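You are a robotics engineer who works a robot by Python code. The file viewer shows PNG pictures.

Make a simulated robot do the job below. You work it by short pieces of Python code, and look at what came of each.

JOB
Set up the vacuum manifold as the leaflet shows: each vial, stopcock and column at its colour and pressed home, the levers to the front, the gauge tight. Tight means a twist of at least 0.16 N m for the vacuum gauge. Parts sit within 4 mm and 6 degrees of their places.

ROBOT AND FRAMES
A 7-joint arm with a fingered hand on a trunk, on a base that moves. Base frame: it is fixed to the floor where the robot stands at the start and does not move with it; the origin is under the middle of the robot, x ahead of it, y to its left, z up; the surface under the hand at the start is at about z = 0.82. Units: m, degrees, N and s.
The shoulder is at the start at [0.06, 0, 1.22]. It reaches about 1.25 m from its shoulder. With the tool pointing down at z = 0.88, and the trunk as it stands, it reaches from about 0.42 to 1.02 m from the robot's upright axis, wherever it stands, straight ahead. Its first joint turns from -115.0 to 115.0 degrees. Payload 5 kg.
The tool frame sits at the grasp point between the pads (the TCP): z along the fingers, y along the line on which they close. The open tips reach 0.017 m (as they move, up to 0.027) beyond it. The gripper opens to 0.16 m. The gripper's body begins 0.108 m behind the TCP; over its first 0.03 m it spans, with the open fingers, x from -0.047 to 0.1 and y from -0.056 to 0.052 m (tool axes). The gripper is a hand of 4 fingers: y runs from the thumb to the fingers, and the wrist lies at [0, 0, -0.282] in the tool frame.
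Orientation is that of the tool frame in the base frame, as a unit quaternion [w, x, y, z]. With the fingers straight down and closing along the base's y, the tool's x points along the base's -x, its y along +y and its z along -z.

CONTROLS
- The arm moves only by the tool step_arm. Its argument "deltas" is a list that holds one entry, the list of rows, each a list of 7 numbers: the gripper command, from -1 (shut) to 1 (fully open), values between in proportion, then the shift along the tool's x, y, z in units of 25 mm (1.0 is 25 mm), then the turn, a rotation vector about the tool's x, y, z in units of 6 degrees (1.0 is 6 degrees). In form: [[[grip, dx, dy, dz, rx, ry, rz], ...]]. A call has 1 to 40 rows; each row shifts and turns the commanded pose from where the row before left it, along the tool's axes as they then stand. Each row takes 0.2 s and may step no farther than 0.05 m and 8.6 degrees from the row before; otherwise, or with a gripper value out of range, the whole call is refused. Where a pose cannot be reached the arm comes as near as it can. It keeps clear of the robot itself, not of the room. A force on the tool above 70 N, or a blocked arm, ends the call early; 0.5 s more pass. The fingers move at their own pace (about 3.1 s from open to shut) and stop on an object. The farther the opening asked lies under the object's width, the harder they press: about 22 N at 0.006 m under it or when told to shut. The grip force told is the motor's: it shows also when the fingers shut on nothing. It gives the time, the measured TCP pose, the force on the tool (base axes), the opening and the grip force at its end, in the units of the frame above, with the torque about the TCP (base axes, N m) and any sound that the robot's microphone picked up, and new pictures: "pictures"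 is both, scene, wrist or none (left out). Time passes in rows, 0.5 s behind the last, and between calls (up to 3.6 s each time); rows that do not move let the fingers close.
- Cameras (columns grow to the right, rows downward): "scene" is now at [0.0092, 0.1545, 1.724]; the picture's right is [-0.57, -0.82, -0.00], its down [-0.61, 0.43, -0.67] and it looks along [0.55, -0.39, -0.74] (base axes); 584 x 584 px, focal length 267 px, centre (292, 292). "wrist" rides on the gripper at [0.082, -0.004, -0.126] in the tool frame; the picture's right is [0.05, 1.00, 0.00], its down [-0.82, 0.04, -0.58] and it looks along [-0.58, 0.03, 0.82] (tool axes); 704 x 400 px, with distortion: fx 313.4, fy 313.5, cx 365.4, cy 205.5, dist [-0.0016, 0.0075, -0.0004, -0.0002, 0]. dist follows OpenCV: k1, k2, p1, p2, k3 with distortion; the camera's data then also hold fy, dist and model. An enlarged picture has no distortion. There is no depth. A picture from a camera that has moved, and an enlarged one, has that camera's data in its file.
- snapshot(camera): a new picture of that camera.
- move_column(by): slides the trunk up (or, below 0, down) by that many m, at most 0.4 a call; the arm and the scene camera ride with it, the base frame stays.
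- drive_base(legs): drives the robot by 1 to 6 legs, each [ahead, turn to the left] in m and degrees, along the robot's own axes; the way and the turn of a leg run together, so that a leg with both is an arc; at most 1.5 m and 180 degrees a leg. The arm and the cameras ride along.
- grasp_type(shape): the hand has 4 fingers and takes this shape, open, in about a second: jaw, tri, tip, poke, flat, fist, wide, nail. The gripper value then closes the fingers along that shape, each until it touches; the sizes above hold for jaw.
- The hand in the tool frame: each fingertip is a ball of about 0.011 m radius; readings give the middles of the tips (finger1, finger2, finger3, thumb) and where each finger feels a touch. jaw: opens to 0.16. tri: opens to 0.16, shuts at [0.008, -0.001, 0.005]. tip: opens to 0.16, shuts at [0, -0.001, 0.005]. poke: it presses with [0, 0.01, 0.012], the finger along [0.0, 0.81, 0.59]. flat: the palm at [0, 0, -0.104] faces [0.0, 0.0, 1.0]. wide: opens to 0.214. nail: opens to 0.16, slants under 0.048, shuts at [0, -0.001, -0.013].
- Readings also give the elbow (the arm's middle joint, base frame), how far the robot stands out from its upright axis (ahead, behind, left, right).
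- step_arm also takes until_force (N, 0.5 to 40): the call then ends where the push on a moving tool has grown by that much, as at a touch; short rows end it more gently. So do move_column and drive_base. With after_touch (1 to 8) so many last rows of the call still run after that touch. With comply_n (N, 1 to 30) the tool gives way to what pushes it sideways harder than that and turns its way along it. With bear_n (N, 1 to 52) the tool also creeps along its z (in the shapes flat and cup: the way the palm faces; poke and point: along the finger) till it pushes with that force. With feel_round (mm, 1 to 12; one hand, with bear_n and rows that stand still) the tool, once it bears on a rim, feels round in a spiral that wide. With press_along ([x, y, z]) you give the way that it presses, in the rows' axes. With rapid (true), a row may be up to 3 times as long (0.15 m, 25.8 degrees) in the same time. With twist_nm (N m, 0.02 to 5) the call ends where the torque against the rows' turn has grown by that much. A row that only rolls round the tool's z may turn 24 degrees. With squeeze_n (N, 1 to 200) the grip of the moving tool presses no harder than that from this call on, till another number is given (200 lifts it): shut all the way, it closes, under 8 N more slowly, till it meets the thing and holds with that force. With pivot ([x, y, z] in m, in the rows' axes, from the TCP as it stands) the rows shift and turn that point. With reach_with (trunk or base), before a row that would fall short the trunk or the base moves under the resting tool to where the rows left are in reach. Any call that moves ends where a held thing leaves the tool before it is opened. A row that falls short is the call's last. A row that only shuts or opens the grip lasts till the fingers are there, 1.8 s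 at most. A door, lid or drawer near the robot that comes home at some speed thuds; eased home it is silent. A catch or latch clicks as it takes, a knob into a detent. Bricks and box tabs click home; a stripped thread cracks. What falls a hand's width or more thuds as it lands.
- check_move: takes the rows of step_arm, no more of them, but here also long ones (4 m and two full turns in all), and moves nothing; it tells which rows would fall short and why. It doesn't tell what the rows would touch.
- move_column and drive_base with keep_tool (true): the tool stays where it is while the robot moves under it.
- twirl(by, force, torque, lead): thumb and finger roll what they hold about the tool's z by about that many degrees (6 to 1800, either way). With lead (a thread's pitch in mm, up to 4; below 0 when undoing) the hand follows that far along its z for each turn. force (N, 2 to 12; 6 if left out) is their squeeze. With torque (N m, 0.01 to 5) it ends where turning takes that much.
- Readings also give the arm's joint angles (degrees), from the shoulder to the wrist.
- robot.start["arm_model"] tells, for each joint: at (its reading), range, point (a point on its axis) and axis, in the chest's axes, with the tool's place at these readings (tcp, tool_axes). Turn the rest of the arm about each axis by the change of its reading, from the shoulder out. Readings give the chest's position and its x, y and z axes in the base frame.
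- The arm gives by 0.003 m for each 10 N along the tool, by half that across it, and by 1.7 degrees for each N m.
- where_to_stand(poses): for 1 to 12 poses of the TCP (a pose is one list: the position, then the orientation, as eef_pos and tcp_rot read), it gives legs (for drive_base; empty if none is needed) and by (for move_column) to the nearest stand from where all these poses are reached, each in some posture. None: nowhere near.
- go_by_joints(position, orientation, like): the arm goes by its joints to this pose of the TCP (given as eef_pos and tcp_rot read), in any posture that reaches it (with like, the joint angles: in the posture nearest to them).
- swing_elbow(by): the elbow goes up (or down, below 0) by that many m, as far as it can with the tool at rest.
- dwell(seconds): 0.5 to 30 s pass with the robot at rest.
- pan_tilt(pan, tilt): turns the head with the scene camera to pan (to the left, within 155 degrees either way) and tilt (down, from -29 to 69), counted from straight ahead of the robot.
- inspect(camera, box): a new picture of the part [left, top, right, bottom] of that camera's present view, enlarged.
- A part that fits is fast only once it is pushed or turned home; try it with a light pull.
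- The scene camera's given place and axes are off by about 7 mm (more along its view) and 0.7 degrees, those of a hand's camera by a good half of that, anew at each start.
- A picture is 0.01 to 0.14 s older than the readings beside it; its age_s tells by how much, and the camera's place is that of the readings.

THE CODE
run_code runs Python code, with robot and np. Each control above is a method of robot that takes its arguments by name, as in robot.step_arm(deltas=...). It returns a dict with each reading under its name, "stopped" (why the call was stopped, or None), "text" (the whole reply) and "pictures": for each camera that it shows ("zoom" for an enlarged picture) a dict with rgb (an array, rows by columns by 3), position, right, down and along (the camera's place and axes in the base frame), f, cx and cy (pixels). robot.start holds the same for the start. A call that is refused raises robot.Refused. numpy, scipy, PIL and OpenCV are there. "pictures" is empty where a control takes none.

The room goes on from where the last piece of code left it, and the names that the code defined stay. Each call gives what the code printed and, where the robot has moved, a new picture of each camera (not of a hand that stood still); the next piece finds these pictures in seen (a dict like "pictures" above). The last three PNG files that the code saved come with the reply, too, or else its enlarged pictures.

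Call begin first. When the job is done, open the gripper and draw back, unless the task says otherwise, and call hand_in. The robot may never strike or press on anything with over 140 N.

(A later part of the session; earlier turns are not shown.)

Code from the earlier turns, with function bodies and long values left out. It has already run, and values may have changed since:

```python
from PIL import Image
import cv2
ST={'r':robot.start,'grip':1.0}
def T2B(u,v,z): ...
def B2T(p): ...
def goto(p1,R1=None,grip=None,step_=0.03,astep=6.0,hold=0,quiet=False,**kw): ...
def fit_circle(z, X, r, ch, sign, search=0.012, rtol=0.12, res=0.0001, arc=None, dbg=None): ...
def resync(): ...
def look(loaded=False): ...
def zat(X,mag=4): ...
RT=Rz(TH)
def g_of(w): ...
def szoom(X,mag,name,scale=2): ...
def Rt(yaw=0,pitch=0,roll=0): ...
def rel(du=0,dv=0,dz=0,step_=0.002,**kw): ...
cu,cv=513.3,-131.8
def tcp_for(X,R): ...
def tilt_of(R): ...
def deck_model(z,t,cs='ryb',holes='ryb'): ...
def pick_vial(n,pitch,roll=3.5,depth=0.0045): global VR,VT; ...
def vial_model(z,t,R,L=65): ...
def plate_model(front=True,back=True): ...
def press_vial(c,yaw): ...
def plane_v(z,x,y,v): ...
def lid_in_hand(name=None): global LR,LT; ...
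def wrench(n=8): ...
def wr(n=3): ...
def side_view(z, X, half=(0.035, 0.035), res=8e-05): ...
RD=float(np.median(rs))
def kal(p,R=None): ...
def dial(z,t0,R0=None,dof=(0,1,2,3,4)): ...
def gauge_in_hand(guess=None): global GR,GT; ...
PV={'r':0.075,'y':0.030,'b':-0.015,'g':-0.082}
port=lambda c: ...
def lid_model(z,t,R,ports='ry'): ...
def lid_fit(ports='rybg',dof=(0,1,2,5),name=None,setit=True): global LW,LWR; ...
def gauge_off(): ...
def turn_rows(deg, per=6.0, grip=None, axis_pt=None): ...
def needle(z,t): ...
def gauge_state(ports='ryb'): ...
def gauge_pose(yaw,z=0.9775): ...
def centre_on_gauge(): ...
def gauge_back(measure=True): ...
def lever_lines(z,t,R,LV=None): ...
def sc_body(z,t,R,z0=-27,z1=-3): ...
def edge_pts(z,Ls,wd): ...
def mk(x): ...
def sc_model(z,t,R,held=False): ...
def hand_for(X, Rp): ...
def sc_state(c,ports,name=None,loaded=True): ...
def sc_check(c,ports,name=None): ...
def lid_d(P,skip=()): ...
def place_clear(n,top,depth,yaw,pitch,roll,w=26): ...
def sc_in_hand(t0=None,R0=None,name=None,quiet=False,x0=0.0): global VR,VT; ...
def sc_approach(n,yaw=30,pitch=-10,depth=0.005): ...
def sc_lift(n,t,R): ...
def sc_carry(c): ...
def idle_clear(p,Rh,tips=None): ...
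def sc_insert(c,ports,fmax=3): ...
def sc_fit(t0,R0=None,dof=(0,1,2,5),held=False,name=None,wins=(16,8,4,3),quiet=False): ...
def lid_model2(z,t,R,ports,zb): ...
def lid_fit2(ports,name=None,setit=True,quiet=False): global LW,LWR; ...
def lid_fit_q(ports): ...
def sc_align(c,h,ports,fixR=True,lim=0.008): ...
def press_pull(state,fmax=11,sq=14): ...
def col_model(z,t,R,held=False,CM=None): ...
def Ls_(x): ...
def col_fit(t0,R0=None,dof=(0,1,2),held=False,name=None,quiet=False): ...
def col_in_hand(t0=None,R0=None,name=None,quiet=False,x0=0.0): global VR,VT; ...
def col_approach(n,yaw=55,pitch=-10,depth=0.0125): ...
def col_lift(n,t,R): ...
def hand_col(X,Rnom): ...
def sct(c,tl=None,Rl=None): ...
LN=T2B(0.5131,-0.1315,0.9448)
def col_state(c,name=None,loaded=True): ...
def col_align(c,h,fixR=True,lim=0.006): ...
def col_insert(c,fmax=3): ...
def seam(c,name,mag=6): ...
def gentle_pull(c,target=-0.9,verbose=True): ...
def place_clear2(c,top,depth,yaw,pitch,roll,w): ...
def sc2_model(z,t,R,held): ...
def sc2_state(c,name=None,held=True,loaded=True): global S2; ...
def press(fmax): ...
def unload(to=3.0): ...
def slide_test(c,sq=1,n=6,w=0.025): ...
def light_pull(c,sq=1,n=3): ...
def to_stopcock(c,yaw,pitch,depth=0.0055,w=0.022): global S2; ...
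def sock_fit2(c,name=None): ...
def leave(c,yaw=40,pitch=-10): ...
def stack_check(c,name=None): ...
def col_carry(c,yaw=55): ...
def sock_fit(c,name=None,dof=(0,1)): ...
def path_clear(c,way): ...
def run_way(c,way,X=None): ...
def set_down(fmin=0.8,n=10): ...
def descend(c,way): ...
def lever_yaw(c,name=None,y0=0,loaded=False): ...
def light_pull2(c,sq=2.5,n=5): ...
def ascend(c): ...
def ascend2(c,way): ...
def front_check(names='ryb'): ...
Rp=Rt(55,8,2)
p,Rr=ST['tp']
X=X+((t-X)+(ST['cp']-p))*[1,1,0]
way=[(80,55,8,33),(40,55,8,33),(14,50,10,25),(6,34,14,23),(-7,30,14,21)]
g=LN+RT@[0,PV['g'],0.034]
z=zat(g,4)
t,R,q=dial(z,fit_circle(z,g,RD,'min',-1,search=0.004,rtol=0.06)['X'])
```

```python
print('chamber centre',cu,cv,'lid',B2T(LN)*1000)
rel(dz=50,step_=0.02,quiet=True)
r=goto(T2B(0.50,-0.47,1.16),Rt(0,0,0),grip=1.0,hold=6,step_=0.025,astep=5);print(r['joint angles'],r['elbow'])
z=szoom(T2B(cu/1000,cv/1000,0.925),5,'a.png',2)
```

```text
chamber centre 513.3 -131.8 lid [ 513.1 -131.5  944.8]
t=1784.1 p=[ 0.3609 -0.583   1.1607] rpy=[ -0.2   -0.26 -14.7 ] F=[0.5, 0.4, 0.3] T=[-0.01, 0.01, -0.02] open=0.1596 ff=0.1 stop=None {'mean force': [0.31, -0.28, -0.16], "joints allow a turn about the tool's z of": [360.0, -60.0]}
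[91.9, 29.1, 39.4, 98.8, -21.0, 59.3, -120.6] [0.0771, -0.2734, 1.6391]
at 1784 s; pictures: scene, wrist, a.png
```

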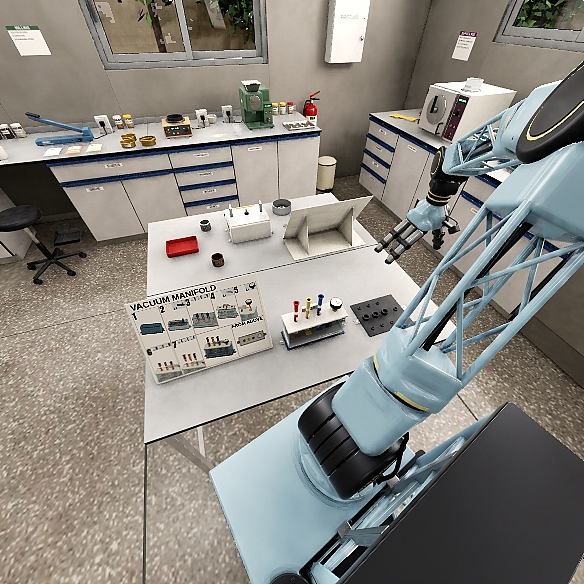

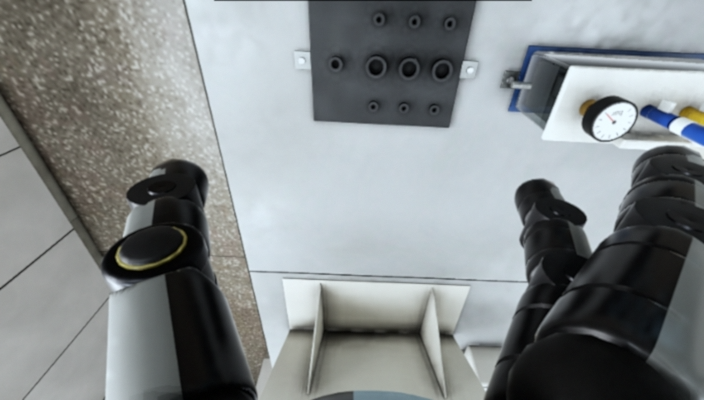

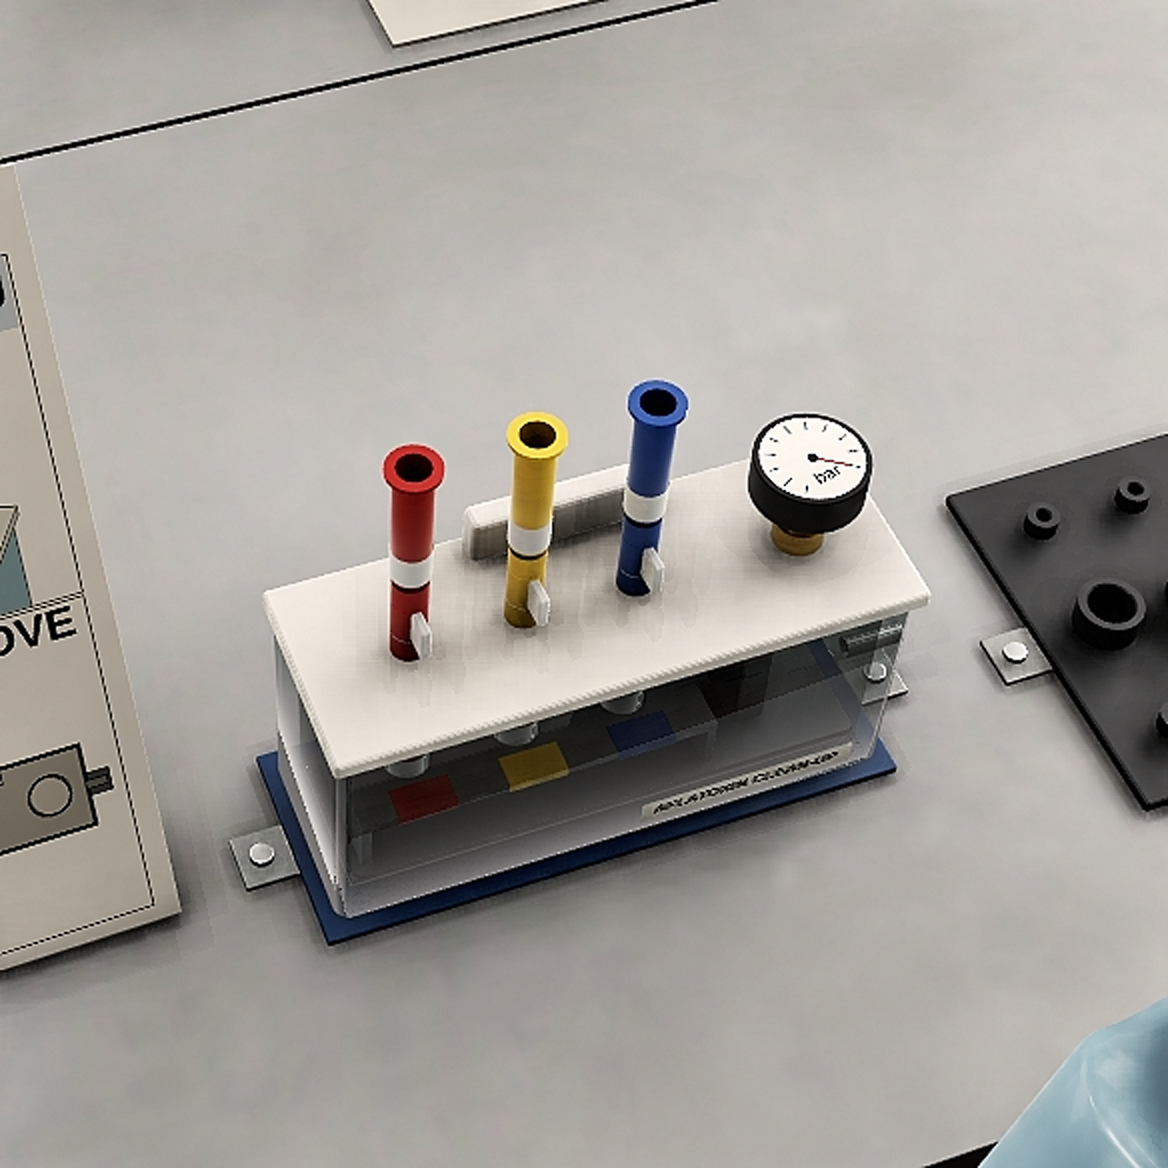

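Request:
hand_in()

```text
Handed in.
```

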